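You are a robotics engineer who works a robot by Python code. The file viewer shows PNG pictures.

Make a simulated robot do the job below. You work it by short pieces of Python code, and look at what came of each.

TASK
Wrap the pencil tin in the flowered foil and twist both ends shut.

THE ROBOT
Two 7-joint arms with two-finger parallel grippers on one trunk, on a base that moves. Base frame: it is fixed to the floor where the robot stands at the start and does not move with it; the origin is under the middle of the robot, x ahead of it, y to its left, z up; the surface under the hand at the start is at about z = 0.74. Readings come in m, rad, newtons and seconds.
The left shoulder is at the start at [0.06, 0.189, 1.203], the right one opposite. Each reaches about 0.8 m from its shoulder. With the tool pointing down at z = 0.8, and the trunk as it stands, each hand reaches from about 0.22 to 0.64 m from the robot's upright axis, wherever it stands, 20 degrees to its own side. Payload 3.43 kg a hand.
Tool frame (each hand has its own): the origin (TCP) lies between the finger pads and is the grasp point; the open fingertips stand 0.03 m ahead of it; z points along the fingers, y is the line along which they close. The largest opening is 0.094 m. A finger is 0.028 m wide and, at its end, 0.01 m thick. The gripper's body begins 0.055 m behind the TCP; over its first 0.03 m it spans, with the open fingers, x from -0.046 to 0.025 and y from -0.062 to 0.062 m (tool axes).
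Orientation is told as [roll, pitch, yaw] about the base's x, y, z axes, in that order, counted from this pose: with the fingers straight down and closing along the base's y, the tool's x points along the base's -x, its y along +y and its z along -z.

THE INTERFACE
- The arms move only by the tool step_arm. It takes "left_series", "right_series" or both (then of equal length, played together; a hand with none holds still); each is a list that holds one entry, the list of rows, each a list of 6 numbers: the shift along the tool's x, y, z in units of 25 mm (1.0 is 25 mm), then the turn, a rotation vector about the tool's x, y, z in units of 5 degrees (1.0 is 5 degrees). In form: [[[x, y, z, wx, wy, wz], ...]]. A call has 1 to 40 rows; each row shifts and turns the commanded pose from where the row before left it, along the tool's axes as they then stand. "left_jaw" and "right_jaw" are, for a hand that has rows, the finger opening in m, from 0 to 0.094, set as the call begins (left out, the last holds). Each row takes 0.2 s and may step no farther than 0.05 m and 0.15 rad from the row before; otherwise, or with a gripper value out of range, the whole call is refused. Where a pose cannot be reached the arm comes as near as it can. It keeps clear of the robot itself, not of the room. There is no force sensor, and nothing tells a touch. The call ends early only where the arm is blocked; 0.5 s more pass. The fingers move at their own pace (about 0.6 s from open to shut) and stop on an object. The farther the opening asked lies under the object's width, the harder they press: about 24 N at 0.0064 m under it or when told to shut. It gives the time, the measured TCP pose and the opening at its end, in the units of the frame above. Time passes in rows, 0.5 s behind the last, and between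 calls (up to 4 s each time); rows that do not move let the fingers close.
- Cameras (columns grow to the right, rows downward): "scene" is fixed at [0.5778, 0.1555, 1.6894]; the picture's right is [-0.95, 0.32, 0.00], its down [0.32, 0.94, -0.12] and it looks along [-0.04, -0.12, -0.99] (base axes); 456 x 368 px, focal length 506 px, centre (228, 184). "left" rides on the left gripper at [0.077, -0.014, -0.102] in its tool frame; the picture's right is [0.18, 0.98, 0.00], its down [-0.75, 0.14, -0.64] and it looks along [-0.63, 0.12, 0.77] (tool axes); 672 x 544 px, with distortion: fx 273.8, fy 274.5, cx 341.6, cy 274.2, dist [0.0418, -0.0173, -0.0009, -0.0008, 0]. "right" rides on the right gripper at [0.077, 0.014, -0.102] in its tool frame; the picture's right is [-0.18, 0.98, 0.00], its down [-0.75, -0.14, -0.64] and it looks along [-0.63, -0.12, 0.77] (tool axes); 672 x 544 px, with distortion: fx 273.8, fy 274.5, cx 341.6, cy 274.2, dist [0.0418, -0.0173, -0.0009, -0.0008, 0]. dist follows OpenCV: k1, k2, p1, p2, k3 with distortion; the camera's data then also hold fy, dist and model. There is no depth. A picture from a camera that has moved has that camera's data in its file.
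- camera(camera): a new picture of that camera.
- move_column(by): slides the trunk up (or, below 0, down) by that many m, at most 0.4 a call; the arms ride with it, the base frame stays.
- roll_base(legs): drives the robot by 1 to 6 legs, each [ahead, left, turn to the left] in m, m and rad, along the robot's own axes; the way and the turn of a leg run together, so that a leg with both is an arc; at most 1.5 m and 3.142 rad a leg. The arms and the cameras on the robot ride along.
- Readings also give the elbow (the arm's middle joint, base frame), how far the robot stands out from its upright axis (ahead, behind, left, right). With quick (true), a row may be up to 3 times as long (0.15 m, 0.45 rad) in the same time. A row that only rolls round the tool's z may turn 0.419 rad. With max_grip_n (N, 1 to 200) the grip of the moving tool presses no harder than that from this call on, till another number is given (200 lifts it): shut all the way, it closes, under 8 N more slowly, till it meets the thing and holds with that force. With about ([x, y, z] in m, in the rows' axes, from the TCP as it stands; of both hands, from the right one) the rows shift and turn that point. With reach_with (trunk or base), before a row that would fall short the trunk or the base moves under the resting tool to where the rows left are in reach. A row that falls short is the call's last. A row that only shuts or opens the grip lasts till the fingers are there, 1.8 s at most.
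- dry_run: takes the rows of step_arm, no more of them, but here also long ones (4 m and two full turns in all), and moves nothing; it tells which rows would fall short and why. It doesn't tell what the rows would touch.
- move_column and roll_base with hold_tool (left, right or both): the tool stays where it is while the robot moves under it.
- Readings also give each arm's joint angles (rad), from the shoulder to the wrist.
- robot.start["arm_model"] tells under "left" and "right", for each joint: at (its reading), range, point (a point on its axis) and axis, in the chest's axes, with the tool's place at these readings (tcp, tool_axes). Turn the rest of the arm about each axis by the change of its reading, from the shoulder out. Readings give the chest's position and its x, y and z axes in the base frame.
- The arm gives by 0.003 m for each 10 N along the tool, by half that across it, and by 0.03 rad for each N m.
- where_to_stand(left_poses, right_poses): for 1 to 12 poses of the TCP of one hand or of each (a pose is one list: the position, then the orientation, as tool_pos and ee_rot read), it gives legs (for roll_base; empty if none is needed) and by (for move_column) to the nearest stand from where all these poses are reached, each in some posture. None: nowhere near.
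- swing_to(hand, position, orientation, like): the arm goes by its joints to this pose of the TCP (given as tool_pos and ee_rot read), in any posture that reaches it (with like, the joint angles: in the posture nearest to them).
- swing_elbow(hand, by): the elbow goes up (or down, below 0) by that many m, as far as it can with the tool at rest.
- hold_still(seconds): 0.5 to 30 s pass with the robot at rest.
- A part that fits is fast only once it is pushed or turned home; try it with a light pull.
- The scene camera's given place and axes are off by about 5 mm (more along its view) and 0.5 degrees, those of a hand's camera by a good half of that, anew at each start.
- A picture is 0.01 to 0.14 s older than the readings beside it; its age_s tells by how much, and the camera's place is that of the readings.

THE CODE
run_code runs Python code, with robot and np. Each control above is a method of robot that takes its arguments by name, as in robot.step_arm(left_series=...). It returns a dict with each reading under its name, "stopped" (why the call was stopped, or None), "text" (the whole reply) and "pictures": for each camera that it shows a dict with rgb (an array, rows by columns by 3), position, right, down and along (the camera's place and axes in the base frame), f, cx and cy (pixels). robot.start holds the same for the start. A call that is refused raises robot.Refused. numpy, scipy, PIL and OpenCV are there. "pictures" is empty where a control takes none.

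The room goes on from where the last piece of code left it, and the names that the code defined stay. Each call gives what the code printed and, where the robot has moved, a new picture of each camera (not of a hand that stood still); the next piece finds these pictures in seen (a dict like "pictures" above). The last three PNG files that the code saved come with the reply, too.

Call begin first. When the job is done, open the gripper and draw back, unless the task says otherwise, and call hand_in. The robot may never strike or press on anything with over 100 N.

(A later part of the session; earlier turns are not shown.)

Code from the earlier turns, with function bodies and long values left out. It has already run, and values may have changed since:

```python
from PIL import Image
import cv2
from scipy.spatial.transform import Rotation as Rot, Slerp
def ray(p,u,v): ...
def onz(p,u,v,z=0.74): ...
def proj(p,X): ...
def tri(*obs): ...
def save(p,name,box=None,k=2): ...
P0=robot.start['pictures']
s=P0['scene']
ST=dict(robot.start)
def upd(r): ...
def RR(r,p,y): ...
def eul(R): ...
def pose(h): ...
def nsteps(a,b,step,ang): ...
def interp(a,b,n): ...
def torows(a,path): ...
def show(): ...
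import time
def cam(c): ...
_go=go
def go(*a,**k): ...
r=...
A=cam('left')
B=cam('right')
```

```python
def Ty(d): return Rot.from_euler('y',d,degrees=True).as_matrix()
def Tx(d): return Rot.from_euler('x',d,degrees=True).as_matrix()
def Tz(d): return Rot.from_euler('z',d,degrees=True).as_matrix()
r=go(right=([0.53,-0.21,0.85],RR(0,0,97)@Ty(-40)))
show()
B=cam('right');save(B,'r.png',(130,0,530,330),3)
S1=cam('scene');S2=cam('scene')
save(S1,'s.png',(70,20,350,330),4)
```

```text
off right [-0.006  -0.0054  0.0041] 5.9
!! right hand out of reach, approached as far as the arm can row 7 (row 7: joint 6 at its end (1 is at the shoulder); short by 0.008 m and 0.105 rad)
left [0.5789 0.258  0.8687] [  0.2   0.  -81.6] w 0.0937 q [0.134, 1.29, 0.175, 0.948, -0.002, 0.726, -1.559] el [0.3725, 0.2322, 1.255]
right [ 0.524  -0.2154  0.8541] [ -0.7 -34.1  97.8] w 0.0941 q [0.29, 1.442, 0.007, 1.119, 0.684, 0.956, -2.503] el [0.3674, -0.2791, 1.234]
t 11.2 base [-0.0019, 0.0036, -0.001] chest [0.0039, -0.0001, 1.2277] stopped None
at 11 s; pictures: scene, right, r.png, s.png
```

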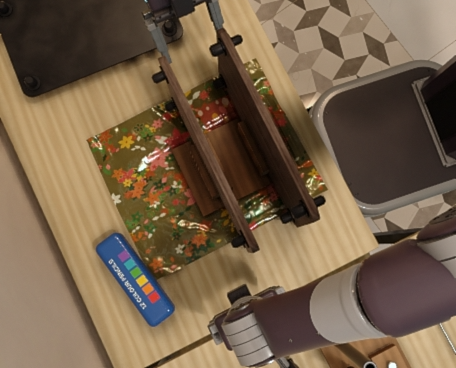

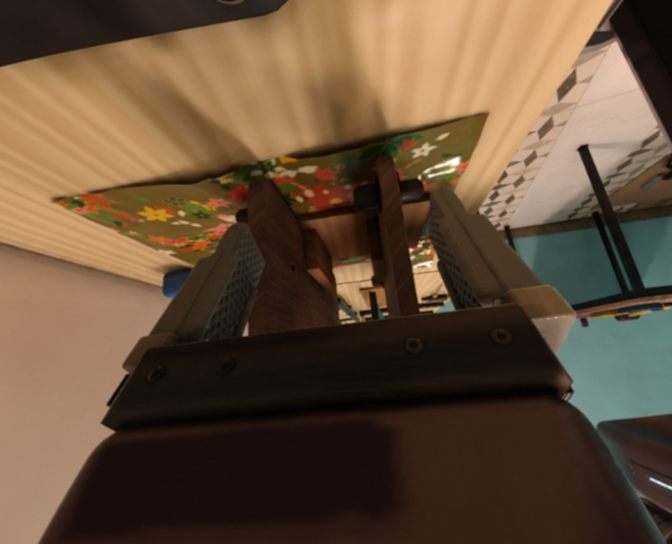

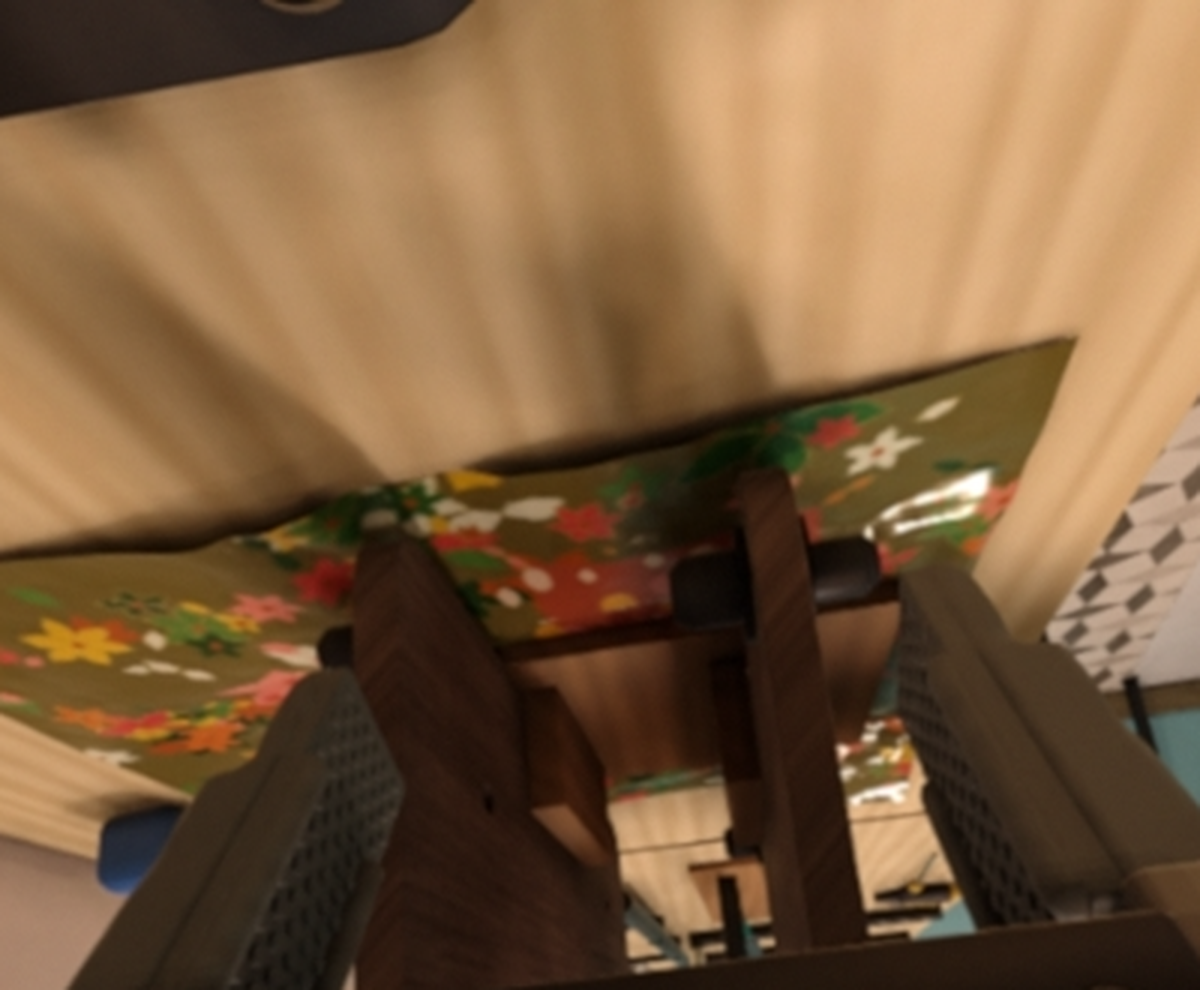

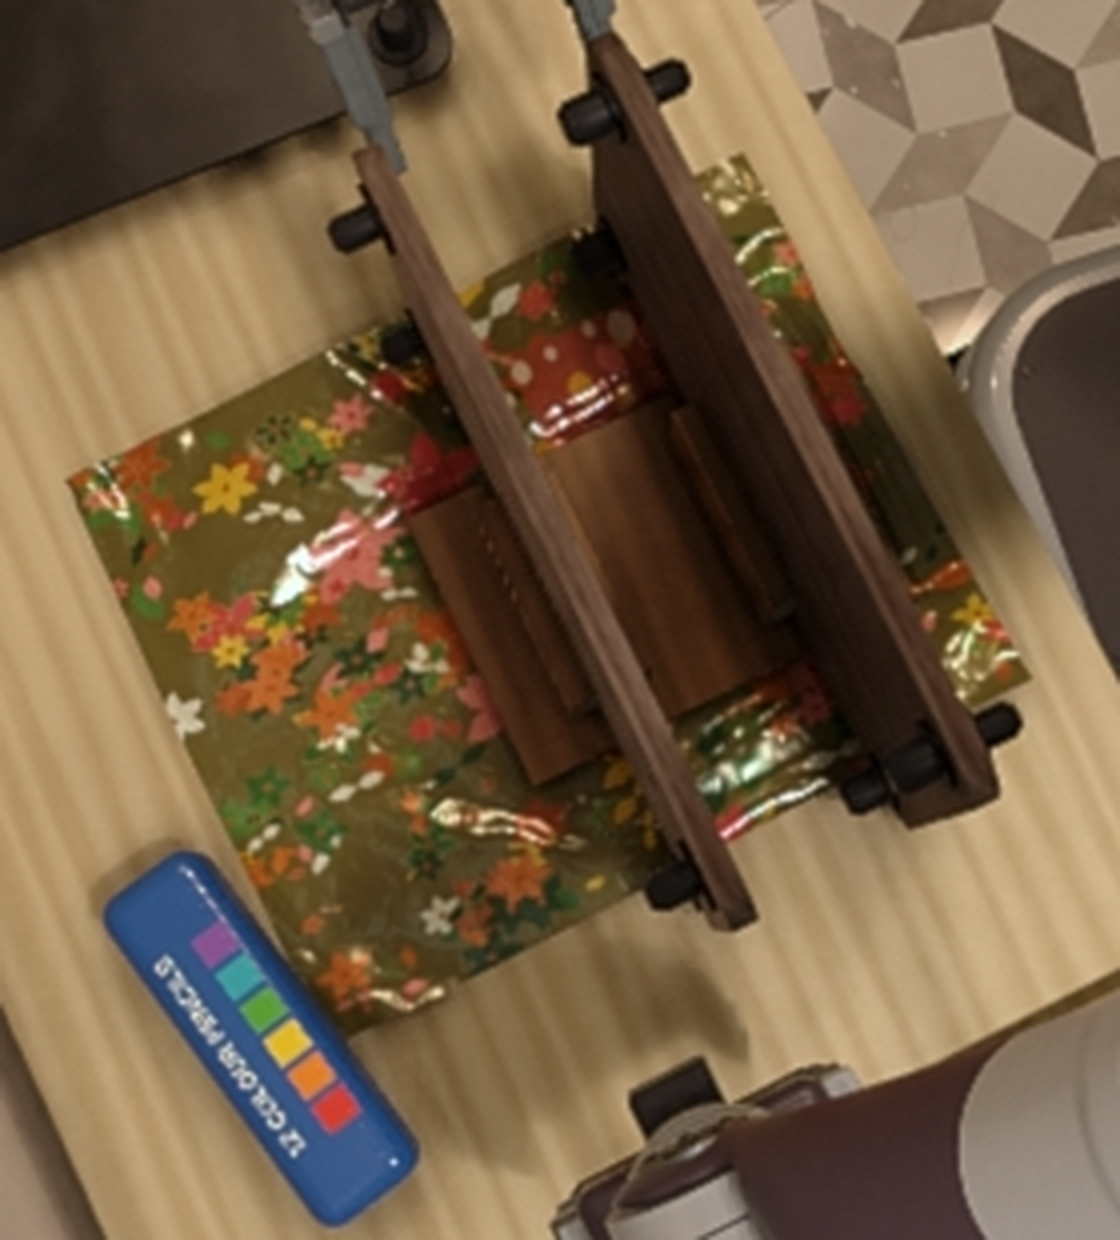

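```python
t0=time.time()
r=go(right=[([0.49,-0.26,0.90],RR(0,0,97)),([0.45,-0.30,1.08],RR(0,0,60)),([0.42,-0.36,1.08],RR(0,0,-60))],ang=0.14,step=0.03)
show(); print(time.time()-t0)
B=cam('right');save(B,'r.png',(0,0,672,340),2)
```

```text
left [0.579  0.2577 0.869 ] [  0.1   0.  -81.6] w 0.0937 q [0.134, 1.292, 0.173, 0.944, -0.002, 0.73, -1.559] el [0.3701, 0.2301, 1.2518]
right [ 0.4199 -0.3603  1.0789] [ -0.3   0.3 -60.6] w 0.0941 q [0.445, 0.532, 0.087, 1.845, -0.002, 0.682, 0.614] el [0.2401, -0.2749, 1.4752]
t 17.0 base [-0.0019, 0.0036, -0.001] chest [0.0034, -0.0005, 1.2277] stopped None
3.940145492553711
at 17 s; pictures: scene, right, r.png
```

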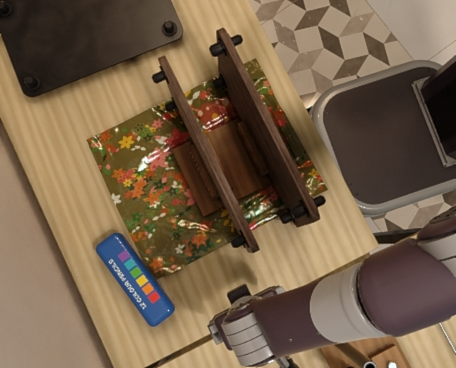

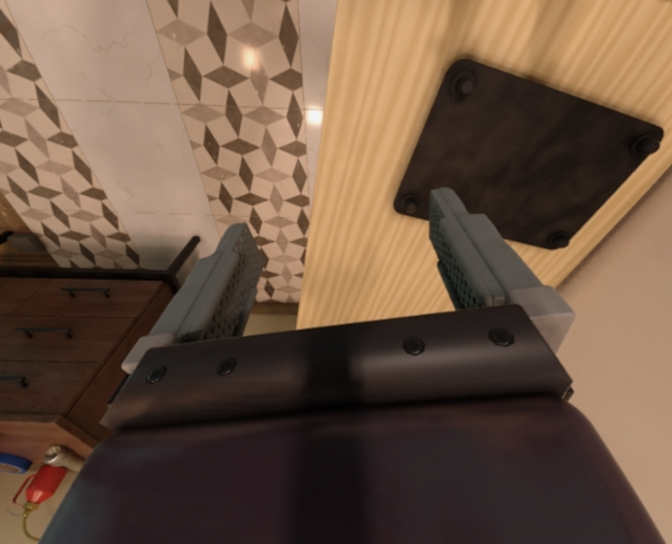

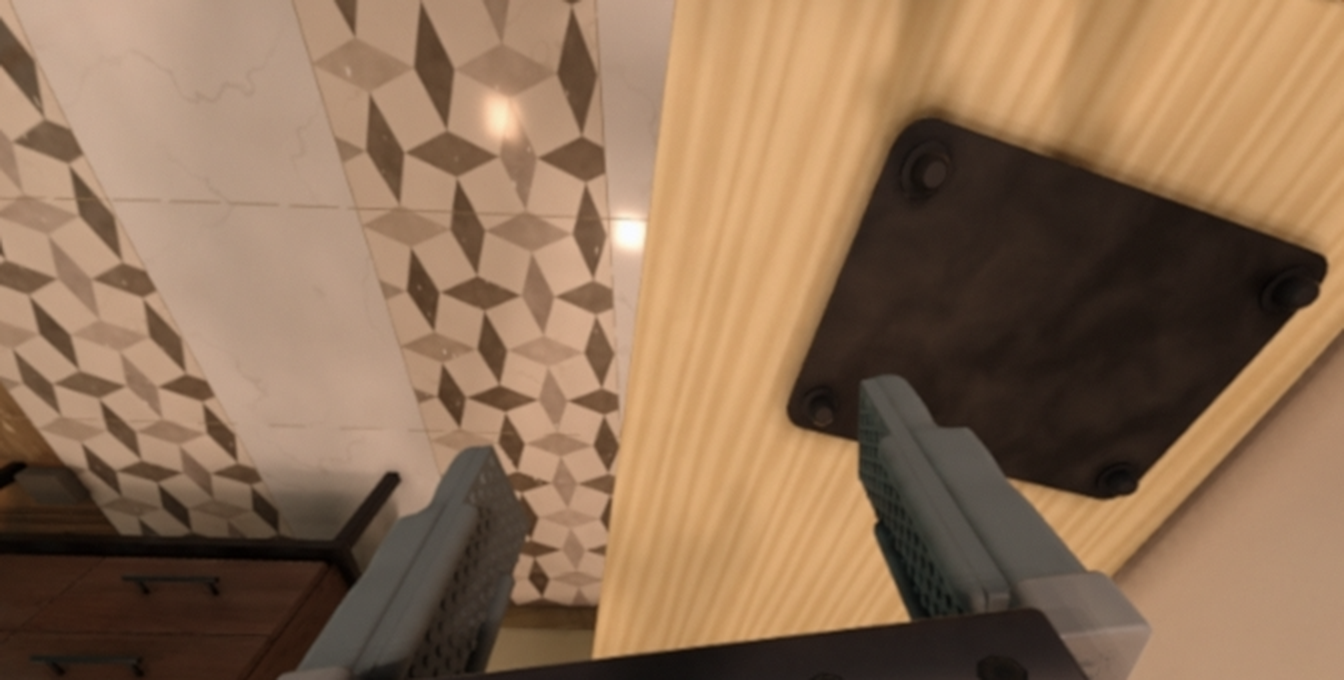

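```python
r=go(right=[([0.44,-0.44,1.08],RR(0,0,-50)@Ty(-25))],ang=0.14,step=0.03)
show()
B=cam('right');save(B,'r.png',(0,0,672,340),2)
def topview(p,name,x=(0.3,1.05),y=(-1.3,0.4),res=0.0015,z=0.74):
    xs=np.arange(x[1],x[0],-res);ys=np.arange(y[1],y[0],-res)
    X=np.stack(list(np.meshgrid(xs,ys,indexing='ij'))+[np.full((len(xs),len(ys)),z)],-1).reshape(-1,3)
    uv=proj(p,X); c=X-p['position']; d=c@p['along']; bad=d<0.55*np.linalg.norm(c,axis=1); uv[bad]=-1
    uv=uv.reshape(len(xs),len(ys),2).astype(np.float32)
    im=cv2.remap(p['rgb'],uv[...,0],uv[...,1],cv2.INTER_CUBIC)
    g=0.1 if (y[1]-y[0])>0.7 else 0.05
    for gx in np.arange(np.ceil(x[0]/g)*g,x[1],g):
        i=int((x[1]-gx)/res); im[i:i+1,::6]=(0,255,255); cv2.putText(im,'%.2f'%gx,(0,i),0,0.4,(0,255,255),1)
    for gy in np.arange(np.ceil(y[0]/g)*g,y[1],g):
        j=int((y[1]-gy)/res); im[::6,j:j+1]=(0,255,255); cv2.putText(im,'%.2f'%gy,(j,12),0,0.4,(0,255,255),1)
    Image.fromarray(im).save(name); return im
topview(B,'t.png',y=(-1.5,0));
```

```text
off right [ 0.0002  0.0021 -0.0034] 0.5
left [0.5788 0.2576 0.8692] [  0.1   0.  -81.6] w 0.0937 q [0.134, 1.269, 0.175, 0.962, -0.002, 0.735, -1.559] el [0.3731, 0.2355, 1.2519]
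right [ 0.4402 -0.4379  1.0766] [  0.5 -25.  -50. ] w 0.0941 q [0.52, 0.421, 0.236, 1.892, -0.679, 0.222, 0.988] el [0.2264, -0.2835, 1.4702]
t 18.2 base [-0.0019, 0.0036, -0.001] chest [0.0015, 0.0006, 1.2201] stopped None
at 18 s; pictures: scene, right, r.png, t.png
```

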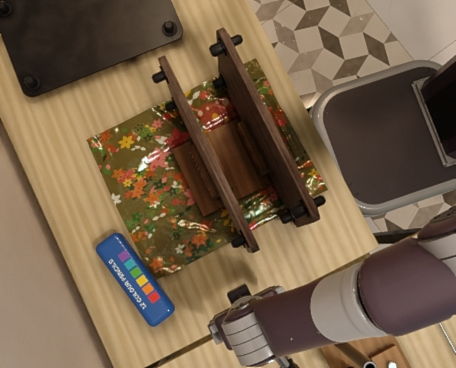

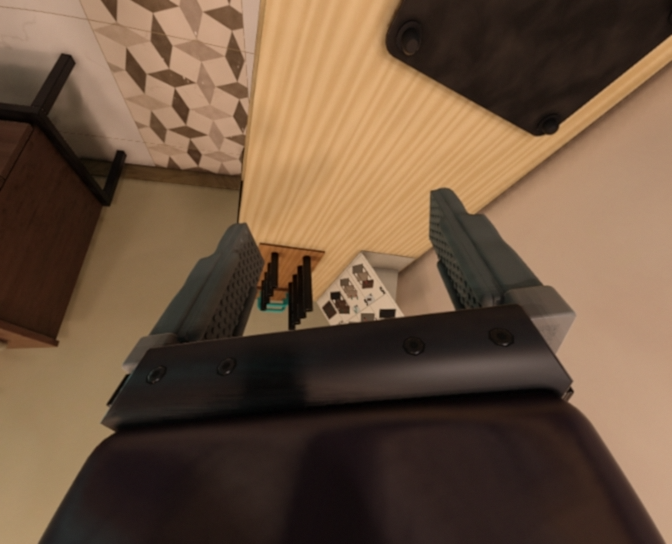

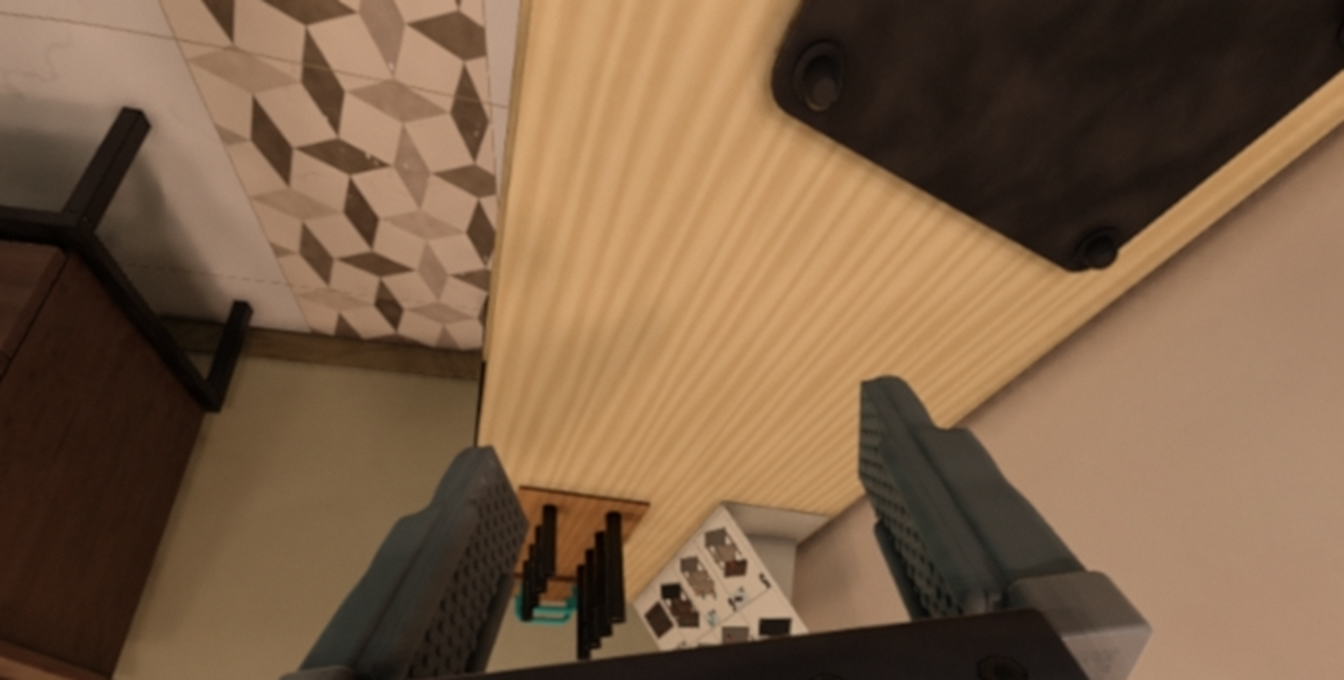

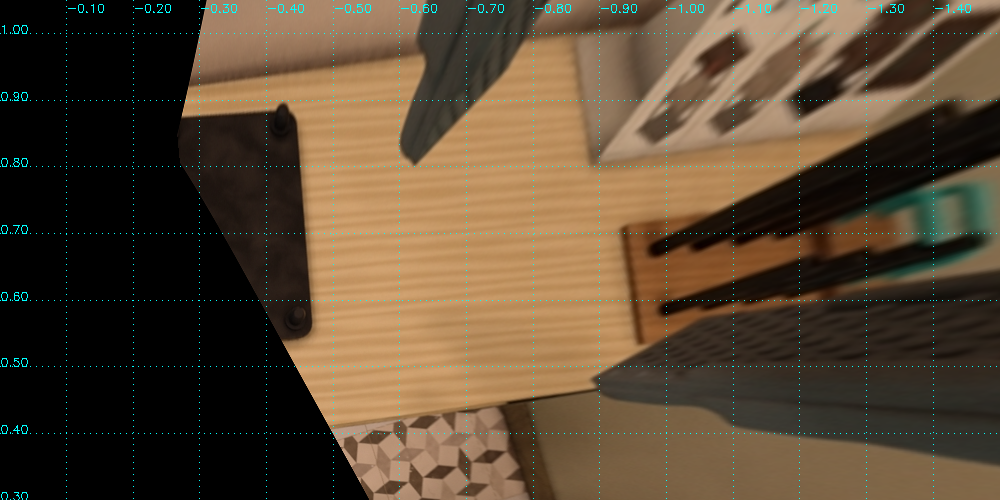

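```python
YAW=7.6
U=np.array([np.cos(np.radians(YAW)),np.sin(np.radians(YAW)),0]);V=np.array([-U[1],U[0],0]);Z=np.array([0,0,1.])
def W(u,v,z): return U*u+V*v+Z*z
def uvz(p): p=np.array(p); return np.array([p@U,p@V,p[2]]) if p.ndim==1 else np.stack([p@U,p@V,p[:,2]],1)
for n,p in dict(f1=[0.7681,-0.1218,.74],f2=[0.4098,-0.1733,.74],f3=[0.3711,0.1141,.76],f4=[0.7204,0.1694,.74],rk1=[0.424,-0.0799,.746],rk2=[0.4056,0.0591,.746],rk3=[0.6218,-0.054,.74],rk4=[0.6024,0.0876,.74],e1=[0.3814,-0.2894,.74],e2=[0.3163,0.2119,.74],far=[0.915,-0.2163,.74],far2=[0.8438,0.294,.74],gap=[0.3327,0.2553,.74],b1=[0.439,0.1587,.942],b2=[0.5448,0.1732,.946],b3=[0.4832,-0.1595,.95],blk=[0.5313,-0.2599,.74],blk2=[0.8516,-0.2401,.74]).items(): print(n,uvz(p))
wp=[(np.array([0.36,-0.30,1.05]),RR(0,0,0)),(W(0.34,-0.20,0.90),RR(0,0,YAW)@Ty(-10)),(W(0.37,-0.08,0.83),RR(0,0,YAW)@Ty(-25))]
go(right=wp,dry=True,ang=0.14,step=0.03)
```

```text
f1 [ 0.7452 -0.2223  0.74  ]
f2 [ 0.3833 -0.226   0.74  ]
f3 [0.3829 0.064  0.76  ]
f4 [0.7365 0.0726 0.74  ]
rk1 [ 0.4097 -0.1353  0.746 ]
rk2 [0.4099 0.0049 0.746 ]
rk3 [ 0.6092 -0.1358  0.74  ]
rk4 [0.6087 0.0072 0.74  ]
e1 [ 0.3398 -0.3373  0.74  ]
e2 [0.3415 0.1682 0.74  ]
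far [ 0.8784 -0.3354  0.74  ]
far2 [0.8753 0.1798 0.74  ]
gap [0.3635 0.2091 0.74  ]
b1 [0.4561 0.0992 0.942 ]
b2 [0.5629 0.0996 0.946 ]
b3 [ 0.4579 -0.222   0.95  ]
blk [ 0.4923 -0.3279  0.74  ]
blk2 [ 0.8124 -0.3506  0.74  ]
every row is in reach
at 18 s; pictures: scene
```

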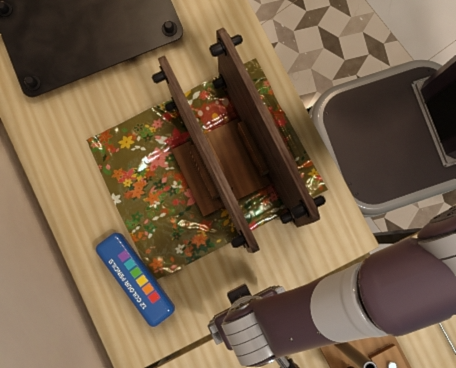

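```python
r=go(right=wp,ang=0.14,step=0.03);show()
B=cam('right');save(B,'r.png',(0,0,672,340),2)
```

```text
off right [-0.0021 -0.0021  0.0046] 0.5
left [0.5784 0.2596 0.8689] [  0.1  -0.1 -81.6] w 0.0937 q [0.134, 1.21, 0.178, 1.002, -0.002, 0.75, -1.557] el [0.3675, 0.2296, 1.2493]
right [ 0.3752 -0.0325  0.8346] [ -0.4 -24.7   7.6] w 0.0941 q [-0.564, 0.33, 1.433, 1.246, 0.623, -0.316, -0.202] el [0.2295, -0.0852, 1.2859]
t 23.2 base [-0.0019, 0.0036, -0.001] chest [0.002, 0.0015, 1.1986] stopped None
at 23 s; pictures: scene, right, r.png
```

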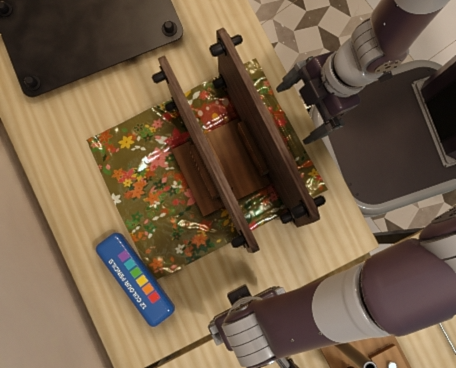

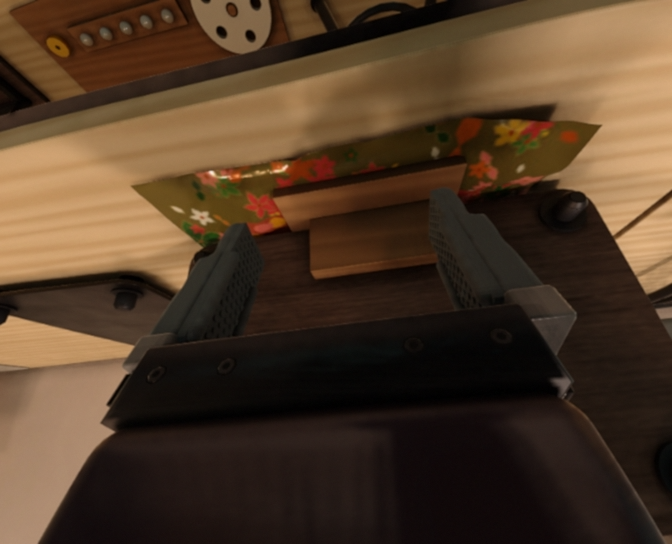

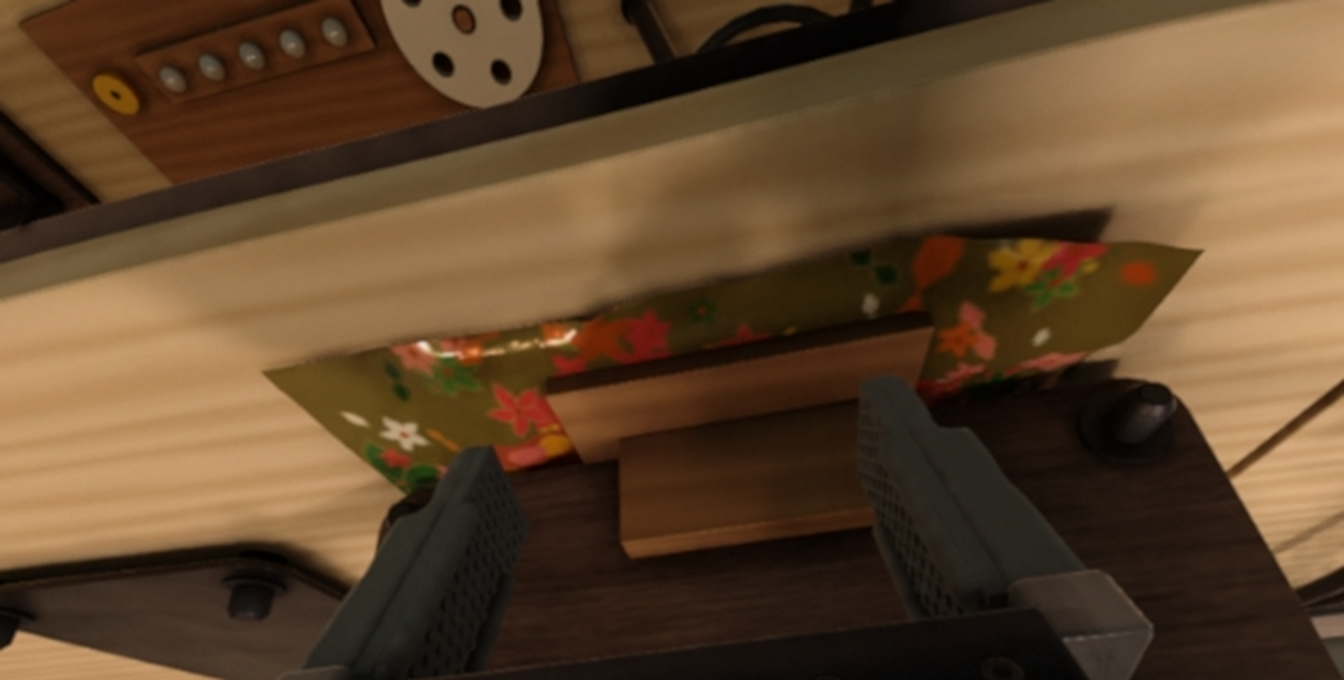

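```python
B1=B
def T(*o):
    X,e=tri(*o); return uvz(X).round(4),e
print('plate top R',T((B1,547/2,393/2),(P0['left'],178/2,190/2),(P0['right'],719/2,353/2)))
print('plate top L',T((B1,933/2,327/2),(P0['left'],405/2,205/2),(P0['right'],906/2,292/2)))
print('cleat bot R',T((B1,620/2,440/2),(P0['right'],754/2,382/2)))
print('cleat top R',T((B1,622/2,542/2),(P0['right'],757/2,398/2)))
print('cleat top R back',T((B1,631/2,558/2),(P0['right'],765/2,423/2)))
print('foil NL',T((B1,1203/2,251/2),(P0['left'],480/2,163/2),(P0['right'],1005/2,226/2),(s,983/3,570/3)))
print('foil NR',T((B1,263/2,372/2),(P0['left'],12/2,131/2),(P0['right'],597/2,356/2),(s,768/3,175/3)))
print(uvz(onz(B1,620/2,440/2,0.746)),uvz(onz(B1,547/2,378/2,0.74)),uvz(onz(B1,928/2,312/2,0.74)))
```

```text
plate top R (array([ 0.4097, -0.1356,  0.7463]), [0.0006, 0.0026, 0.0027])
plate top L (array([0.41  , 0.0046, 0.7471]), [0.0012, 0.0016, 0.0026])
cleat bot R (array([ 0.4344, -0.1144,  0.7544]), [0.0005, 0.0005])
cleat top R (array([ 0.4242, -0.1134,  0.8057]), [0.001, 0.001])
cleat top R back (array([ 0.4458, -0.1139,  0.8025]), [0.0008, 0.0008])
foil NL (array([0.3831, 0.0639, 0.764 ]), [0.0008, 0.0023, 0.0024, 0.0028])
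foil NR (array([ 0.3828, -0.2268,  0.7415]), [0.0024, 0.0026, 0.0015, 0.0025])
[ 0.4448 -0.1177  0.746 ] [ 0.4087 -0.1359  0.74  ] [0.4112 0.0041 0.74  ]
at 23 s; pictures: none, as the robot has not moved
```

```python
def hold(t=0.5): return upd(robot.hold_still(seconds=t))
def pr(h):
    p,R=pose(h); print(h,'uvz',uvz(p),'rpy',np.degrees(ST[h+'_ee_rot']).round(1),'w',ST[h+'_gripper_width'])
hold();pr('right')
Rp=RR(0,0,YAW)@Ty(-25)
r=go(right=(W(0.385,-0.065,0.81),Rp),rj=0.0,step=0.01);pr('right');hold();pr('right')
r=go(right=(W(0.40,-0.065,0.79),Rp),step=0.01);pr('right');hold();pr('right')
Sref=cam('scene');B=cam('right');save(B,'r.png',(170,60,520,330),3)
```

```text
right uvz [ 0.3679 -0.0819  0.8348] rpy [ -0.4 -24.7   7.6] w 0.0941
right uvz [ 0.3858 -0.0661  0.8082] rpy [  0.1 -25.1   7.8] w 0.0001
right uvz [ 0.3861 -0.066   0.8083] rpy [  0.1 -25.1   7.8] w 0.0001
right uvz [ 0.4011 -0.0645  0.7886] rpy [ -0.1 -24.9   7.4] w 0.0001
right uvz [ 0.4011 -0.0645  0.7887] rpy [ -0.1 -24.9   7.4] w 0.0001
at 27 s; pictures: scene, right, r.png
```

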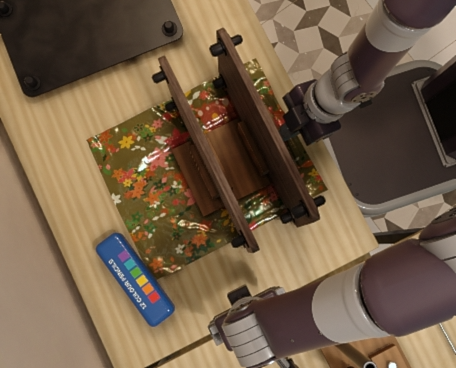

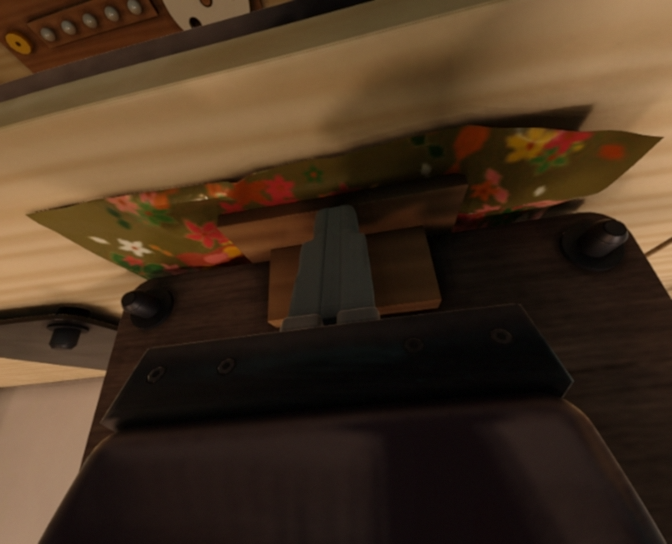

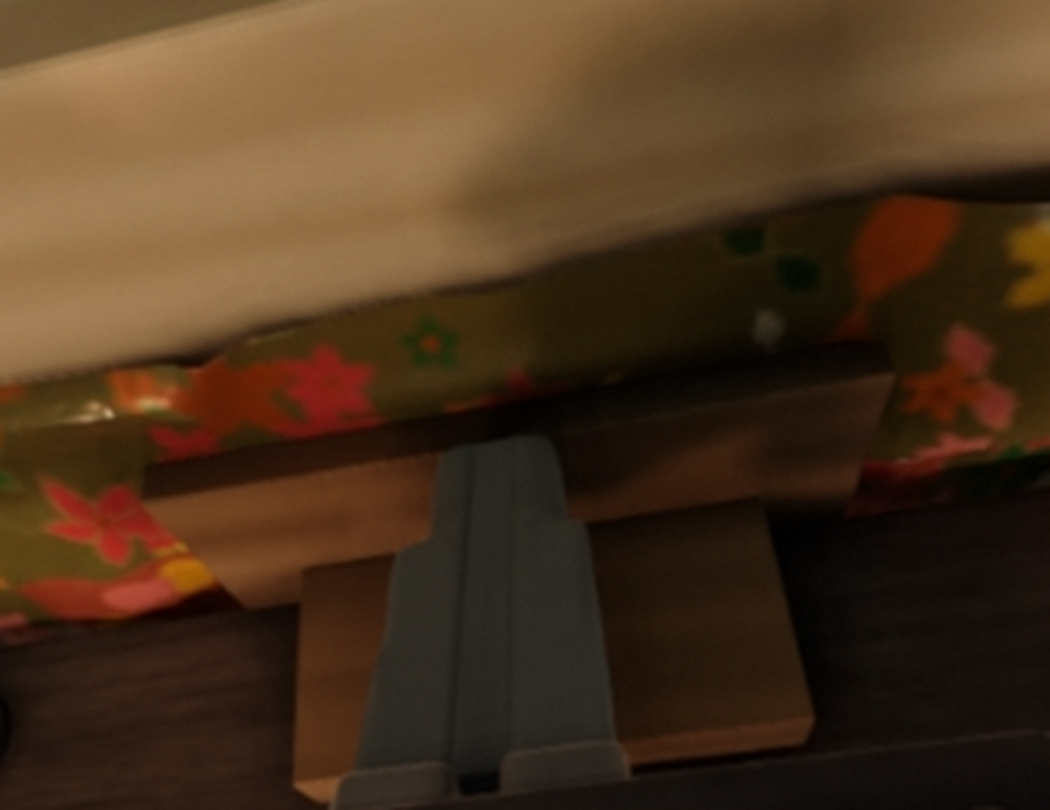

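```python
def rel(h,d,n=1,rot=None,**kw):
    p,R=pose(h); d=np.array(d,float)
    row=list(R.T@d/0.025/n)+[0,0,0]
    r=upd(robot.step_arm(**{h+'_series':[[[float(x) for x in row]]*n]},**kw))
    if r['stopped']: print('STOPPED',r['stopped'])
    for kk in r:
        if 'reach' in kk or 'block' in kk: print('!!',kk,r[kk])
    return r
def shift(a,b,box):
    x0,y0,x1,y1=box
    g=lambda p:cv2.GaussianBlur(cv2.cvtColor(p['rgb'],cv2.COLOR_RGB2GRAY).astype(np.float32),(0,0),0.8)
    ga,gb=g(a),g(b)
    w=np.array([[1,0,x0],[0,1,y0]],np.float32)
    try: cc,w=cv2.findTransformECC(ga[y0:y1,x0:x1],gb,w,cv2.MOTION_TRANSLATION,(3,50,1e-5),None,1)
    except Exception as e: return None
    return (round(float(w[0,2]-x0),2),round(float(w[1,2]-y0),2))
boxes=dict(plate=(168,140,205,200),farb=(148,52,180,90),nearb=(205,25,245,62),foil=(90,125,150,190))
c=uvz(pose('right')[0])[0]
for i in range(9):
    rel('right',U*0.002); c+=0.002
    S=cam('scene'); m=uvz(pose('right')[0])
    sh={k:shift(Sref,S,b) for k,b in boxes.items()}
    print(round(c,4),m,round(np.degrees(ST['right_ee_rot'][1]),1),sh)
    if c-m[0]>0.004 or abs(sh['plate'][0])>1.0: break
B=cam('right');save(B,'r.png',(170,60,520,330),3)
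```

```text
0.4031 [ 0.4032 -0.0662  0.7877] -24.9 {'plate': (0.0, 0.0), 'farb': (0.01, -0.01), 'nearb': (-0.01, 0.01), 'foil': (0.0, -0.0)}
0.4051 [ 0.4045 -0.0664  0.788 ] -24.9 {'plate': (0.0, -0.0), 'farb': (0.01, 0.0), 'nearb': (-0.0, -0.0), 'foil': (-0.0, -0.0)}
0.4071 [ 0.4063 -0.0666  0.7886] -24.9 {'plate': (-0.0, -0.01), 'farb': (0.0, -0.01), 'nearb': (-0.0, 0.01), 'foil': (0.01, 0.0)}
0.4091 [ 0.4078 -0.0656  0.7879] -24.9 {'plate': (0.01, -0.0), 'farb': (-0.0, -0.01), 'nearb': (0.01, 0.0), 'foil': (0.01, -0.0)}
0.4111 [ 0.41   -0.0657  0.7877] -24.9 {'plate': (0.0, -0.01), 'farb': (0.01, -0.01), 'nearb': (0.01, 0.01), 'foil': (0.0, -0.0)}
0.4131 [ 0.4128 -0.0649  0.7883] -24.9 {'plate': (-0.01, -0.0), 'farb': (0.01, -0.01), 'nearb': (-0.0, 0.01), 'foil': (0.0, -0.0)}
0.4151 [ 0.4131 -0.0651  0.7882] -24.9 {'plate': (-0.11, 0.03), 'farb': (-0.18, 0.1), 'nearb': (-0.13, 0.1), 'foil': (0.24, 0.18)}
0.4171 [ 0.4131 -0.0651  0.7882] -24.7 {'plate': (-0.42, 0.29), 'farb': (-0.51, 0.57), 'nearb': (-0.45, 0.67), 'foil': (-0.05, 0.4)}
0.4191 [ 0.4153 -0.0664  0.7882] -24.7 {'plate': (-0.96, 0.62), 'farb': (-1.57, 1.6), 'nearb': (-1.6, 1.53), 'foil': (-0.29, 0.64)}
at 33 s; pictures: scene, right, r.png
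```

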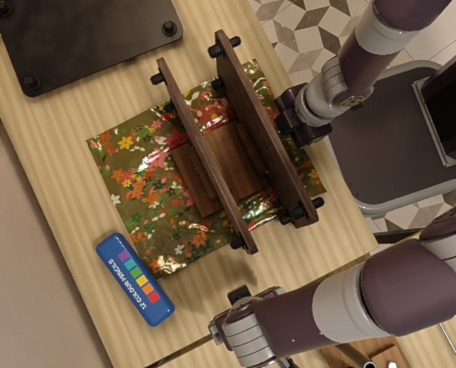

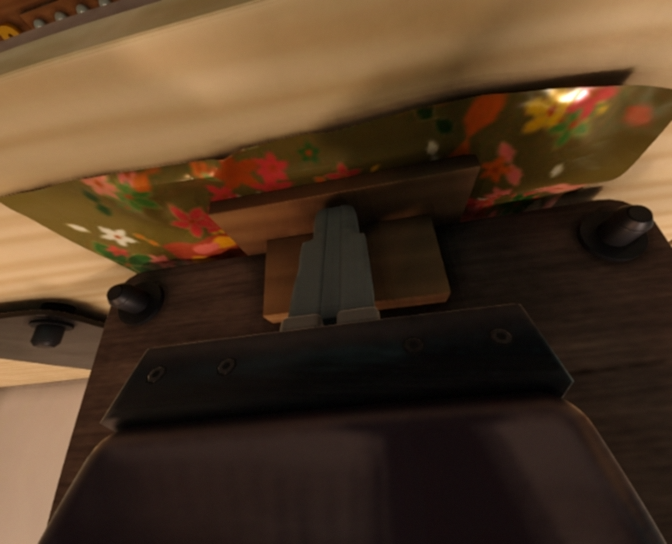

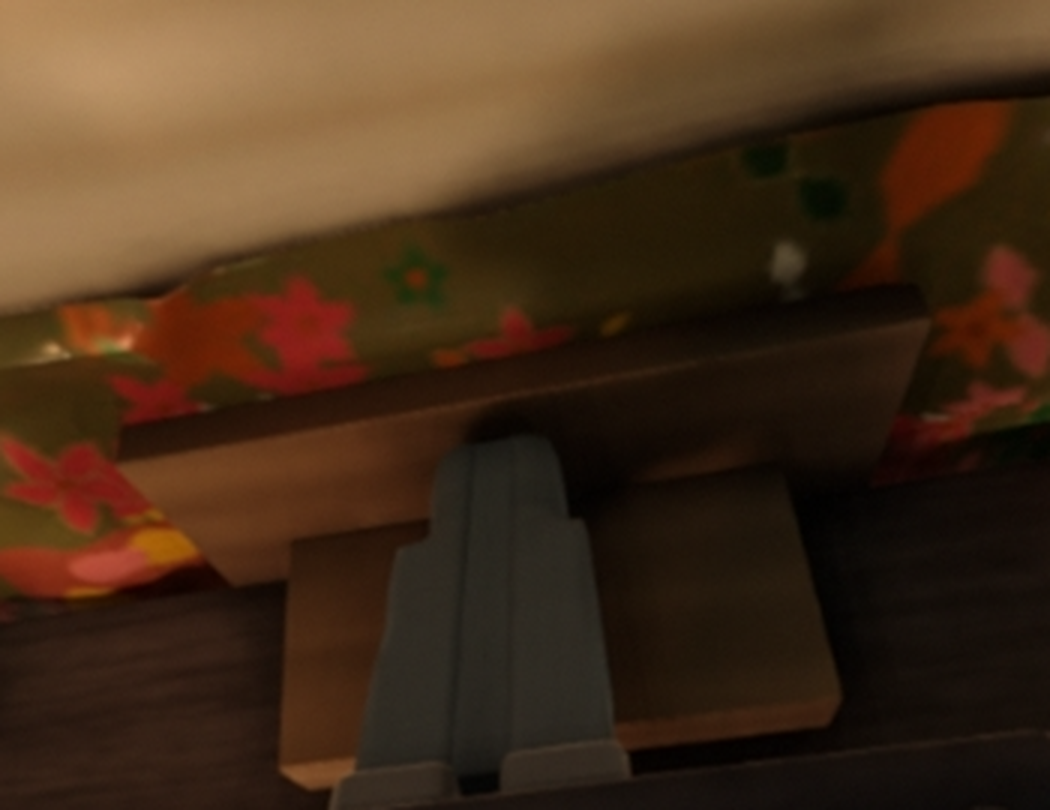

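```python
rel('right',-U*0.02,n=4); S=cam('scene'); print({k:shift(Sref,S,b) for k,b in boxes.items()}); pr('right')
hold(2); S=cam('scene'); print({k:shift(Sref,S,b) for k,b in boxes.items()})
save(S,'s.png',(70,20,350,330),4)
B=cam('right');save(B,'r.png',(0,0,672,340),2)
```

```text
{'plate': (-0.88, 0.54), 'farb': (-1.47, 1.56), 'nearb': (-1.49, 1.5), 'foil': (-0.25, 0.55)}
right uvz [ 0.3978 -0.065   0.7855] rpy [  0.  -25.    7.3] w 0.0001
{'plate': (-0.89, 0.54), 'farb': (-1.46, 1.55), 'nearb': (-1.48, 1.48), 'foil': (-0.23, 0.53)}
at 36 s; pictures: scene, right, s.png, r.png
```

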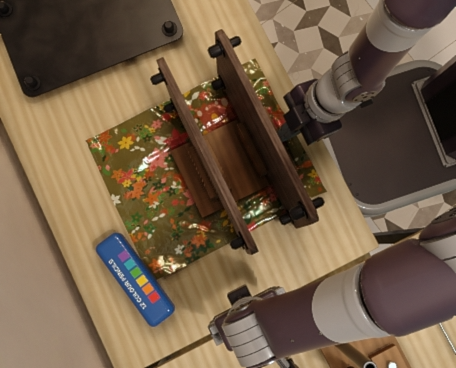

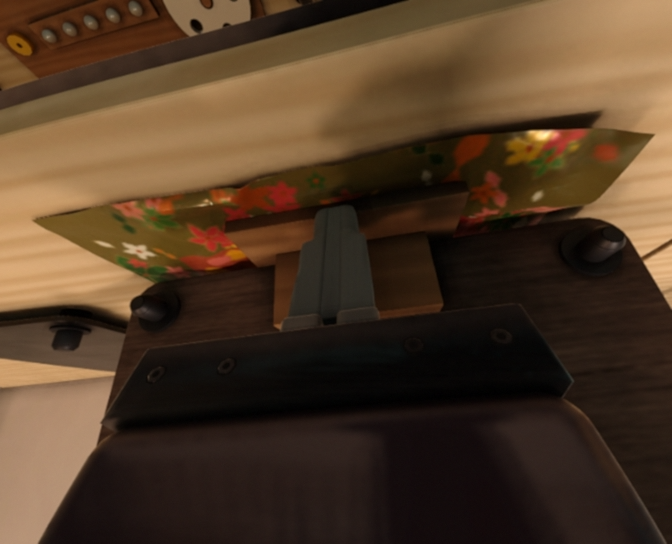

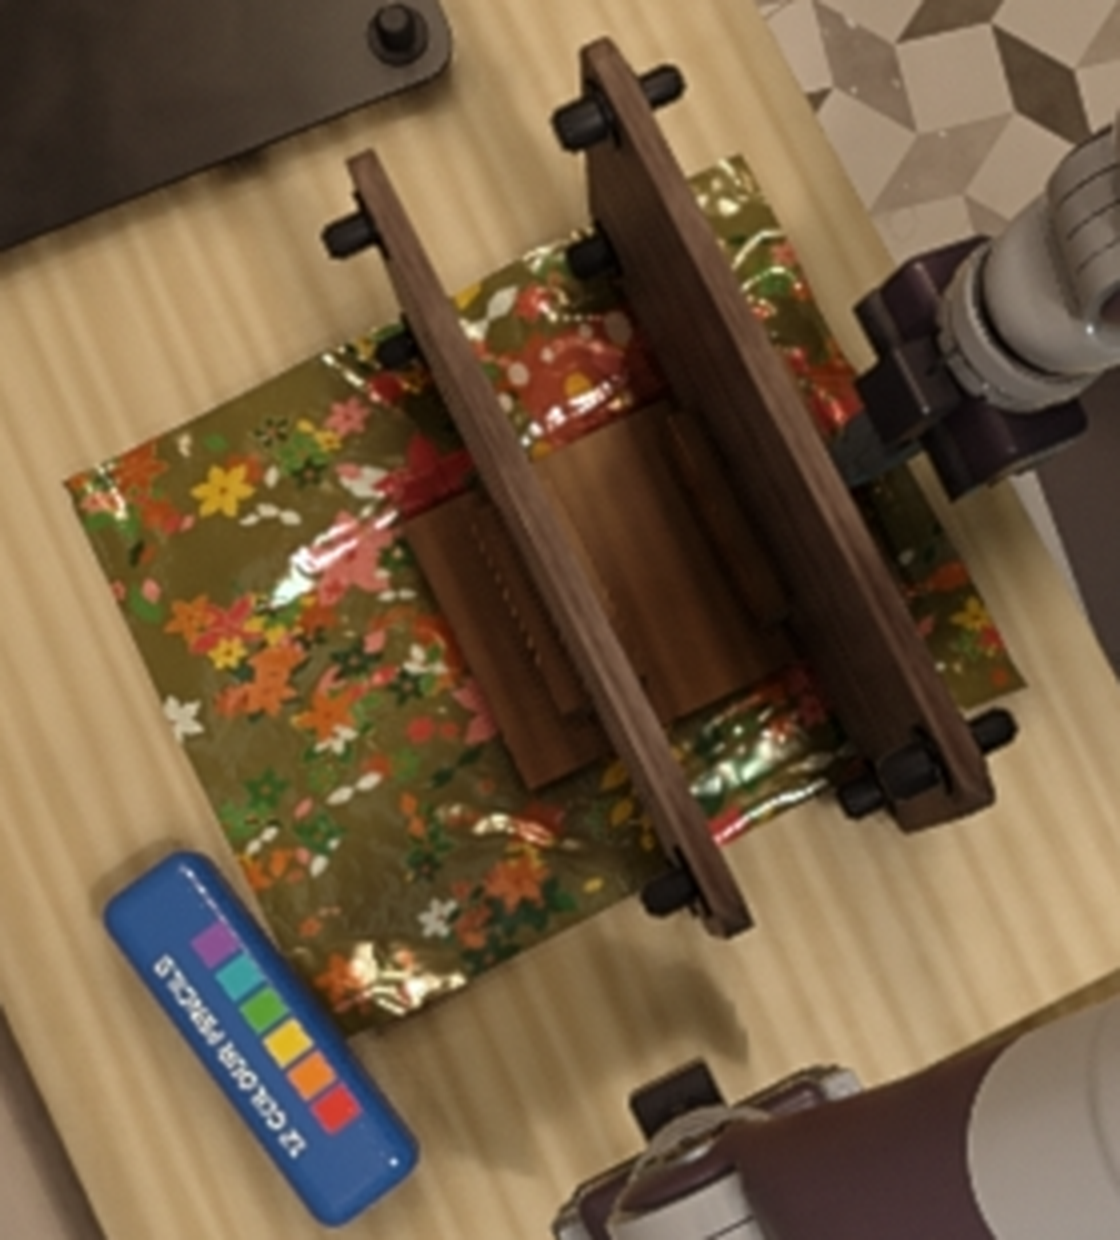

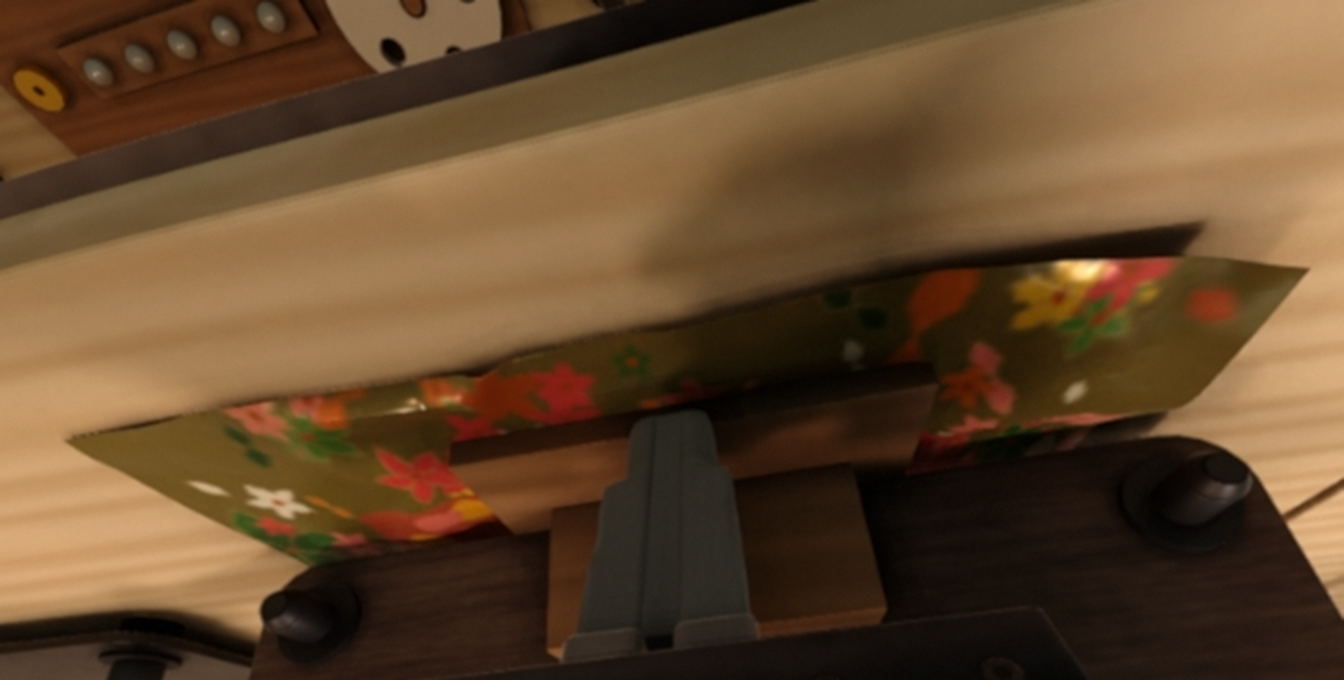

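```python
r=go(right=[(W(0.35,-0.10,0.86),RR(0,0,YAW)@Ty(-15)),(W(0.34,-0.12,1.03),RR(0,0,YAW)),(W(0.50,-0.10,1.03),RR(0,0,YAW+90))],
     left=[(np.array([0.58,0.255,0.90]),RR(0,0,-82)),(np.array([0.56,0.26,0.95]),RR(0,0,-60)),(W(0.64,0.17,0.93),RR(0,0,-30)@Ty(-20))],step=0.025,ang=0.12,dry=True)
for z in (0.15,0.25,0.35): print('base',z,uvz(onz(s,312,115,z)),uvz(onz(s,358,205,z)))
print(robot.where_to_stand(left_poses=[[0.755,0.157,0.765,0,0,0.3-np.pi/2]]))
```

```text
right hand would fall short: row 8, 9, 10, 11, 15, 16, 17, 18, 19, 20, 21, 22, 23, 24, 25 (row 8: the arm can't take that pose from this posture; short by 0.008 m and 0.017 rad; another posture of the arm reaches the last pose; with reach_with the robot looks for a place from which the rows are in reach)
base 0.15 [ 0.1781 -0.171   0.15  ] [0.182  0.1411 0.15  ]
base 0.25 [ 0.2051 -0.1548  0.25  ] [0.2087 0.137  0.25  ]
base 0.35 [ 0.2321 -0.1387  0.35  ] [0.2354 0.1329 0.35  ]
{'stopped': None, 'text': 'legs: None\nby: None', 'legs': None, 'by': None, 'pictures': {}}
at 36 s; pictures: scene
```

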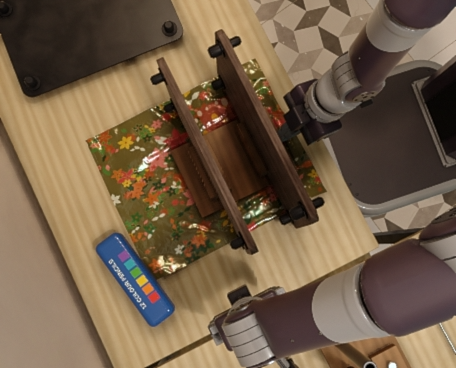

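```python
wp=[(W(0.37,-0.12,0.86),RR(0,0,YAW)@Ty(-10)),(W(0.37,-0.14,0.93),RR(0,0,YAW)),(W(0.39,-0.14,1.01),RR(0,0,YAW)),(W(0.51,-0.0615,1.01),RR(0,0,YAW+90))]
r=go(right=wp,step=0.025,ang=0.12,dry=True)
if 'every row' in r['text']:
    go(right=wp,step=0.025,ang=0.12,rj=0.05); show(); pr('right')
    B=cam('right');save(B,'r.png',(130,0,530,330),3)
```

```text
every row is in reach
  off right [-0.0003  0.0006  0.0034] 0.2
left [0.5786 0.2596 0.8688] [  0.1  -0.1 -81.6] w 0.0937 q [0.134, 1.182, 0.274, 0.925, -0.002, 0.759, -1.559] el [0.3661, 0.2304, 1.2495]
right [0.5134 0.0071 1.0134] [-0.1 -0.1 97.7] w 0.05 q [-0.408, 0.913, -0.054, 1.463, 0.0, 0.817, -1.302] el [0.307, -0.0802, 1.379]
t 43.1 base [-0.0019, 0.0036, -0.001] chest [0.003, 0.0009, 1.2031] stopped None
right uvz [ 0.5098 -0.0609  1.0134] rpy [-0.1 -0.1 97.7] w 0.05
at 43 s; pictures: scene, right, r.png
```

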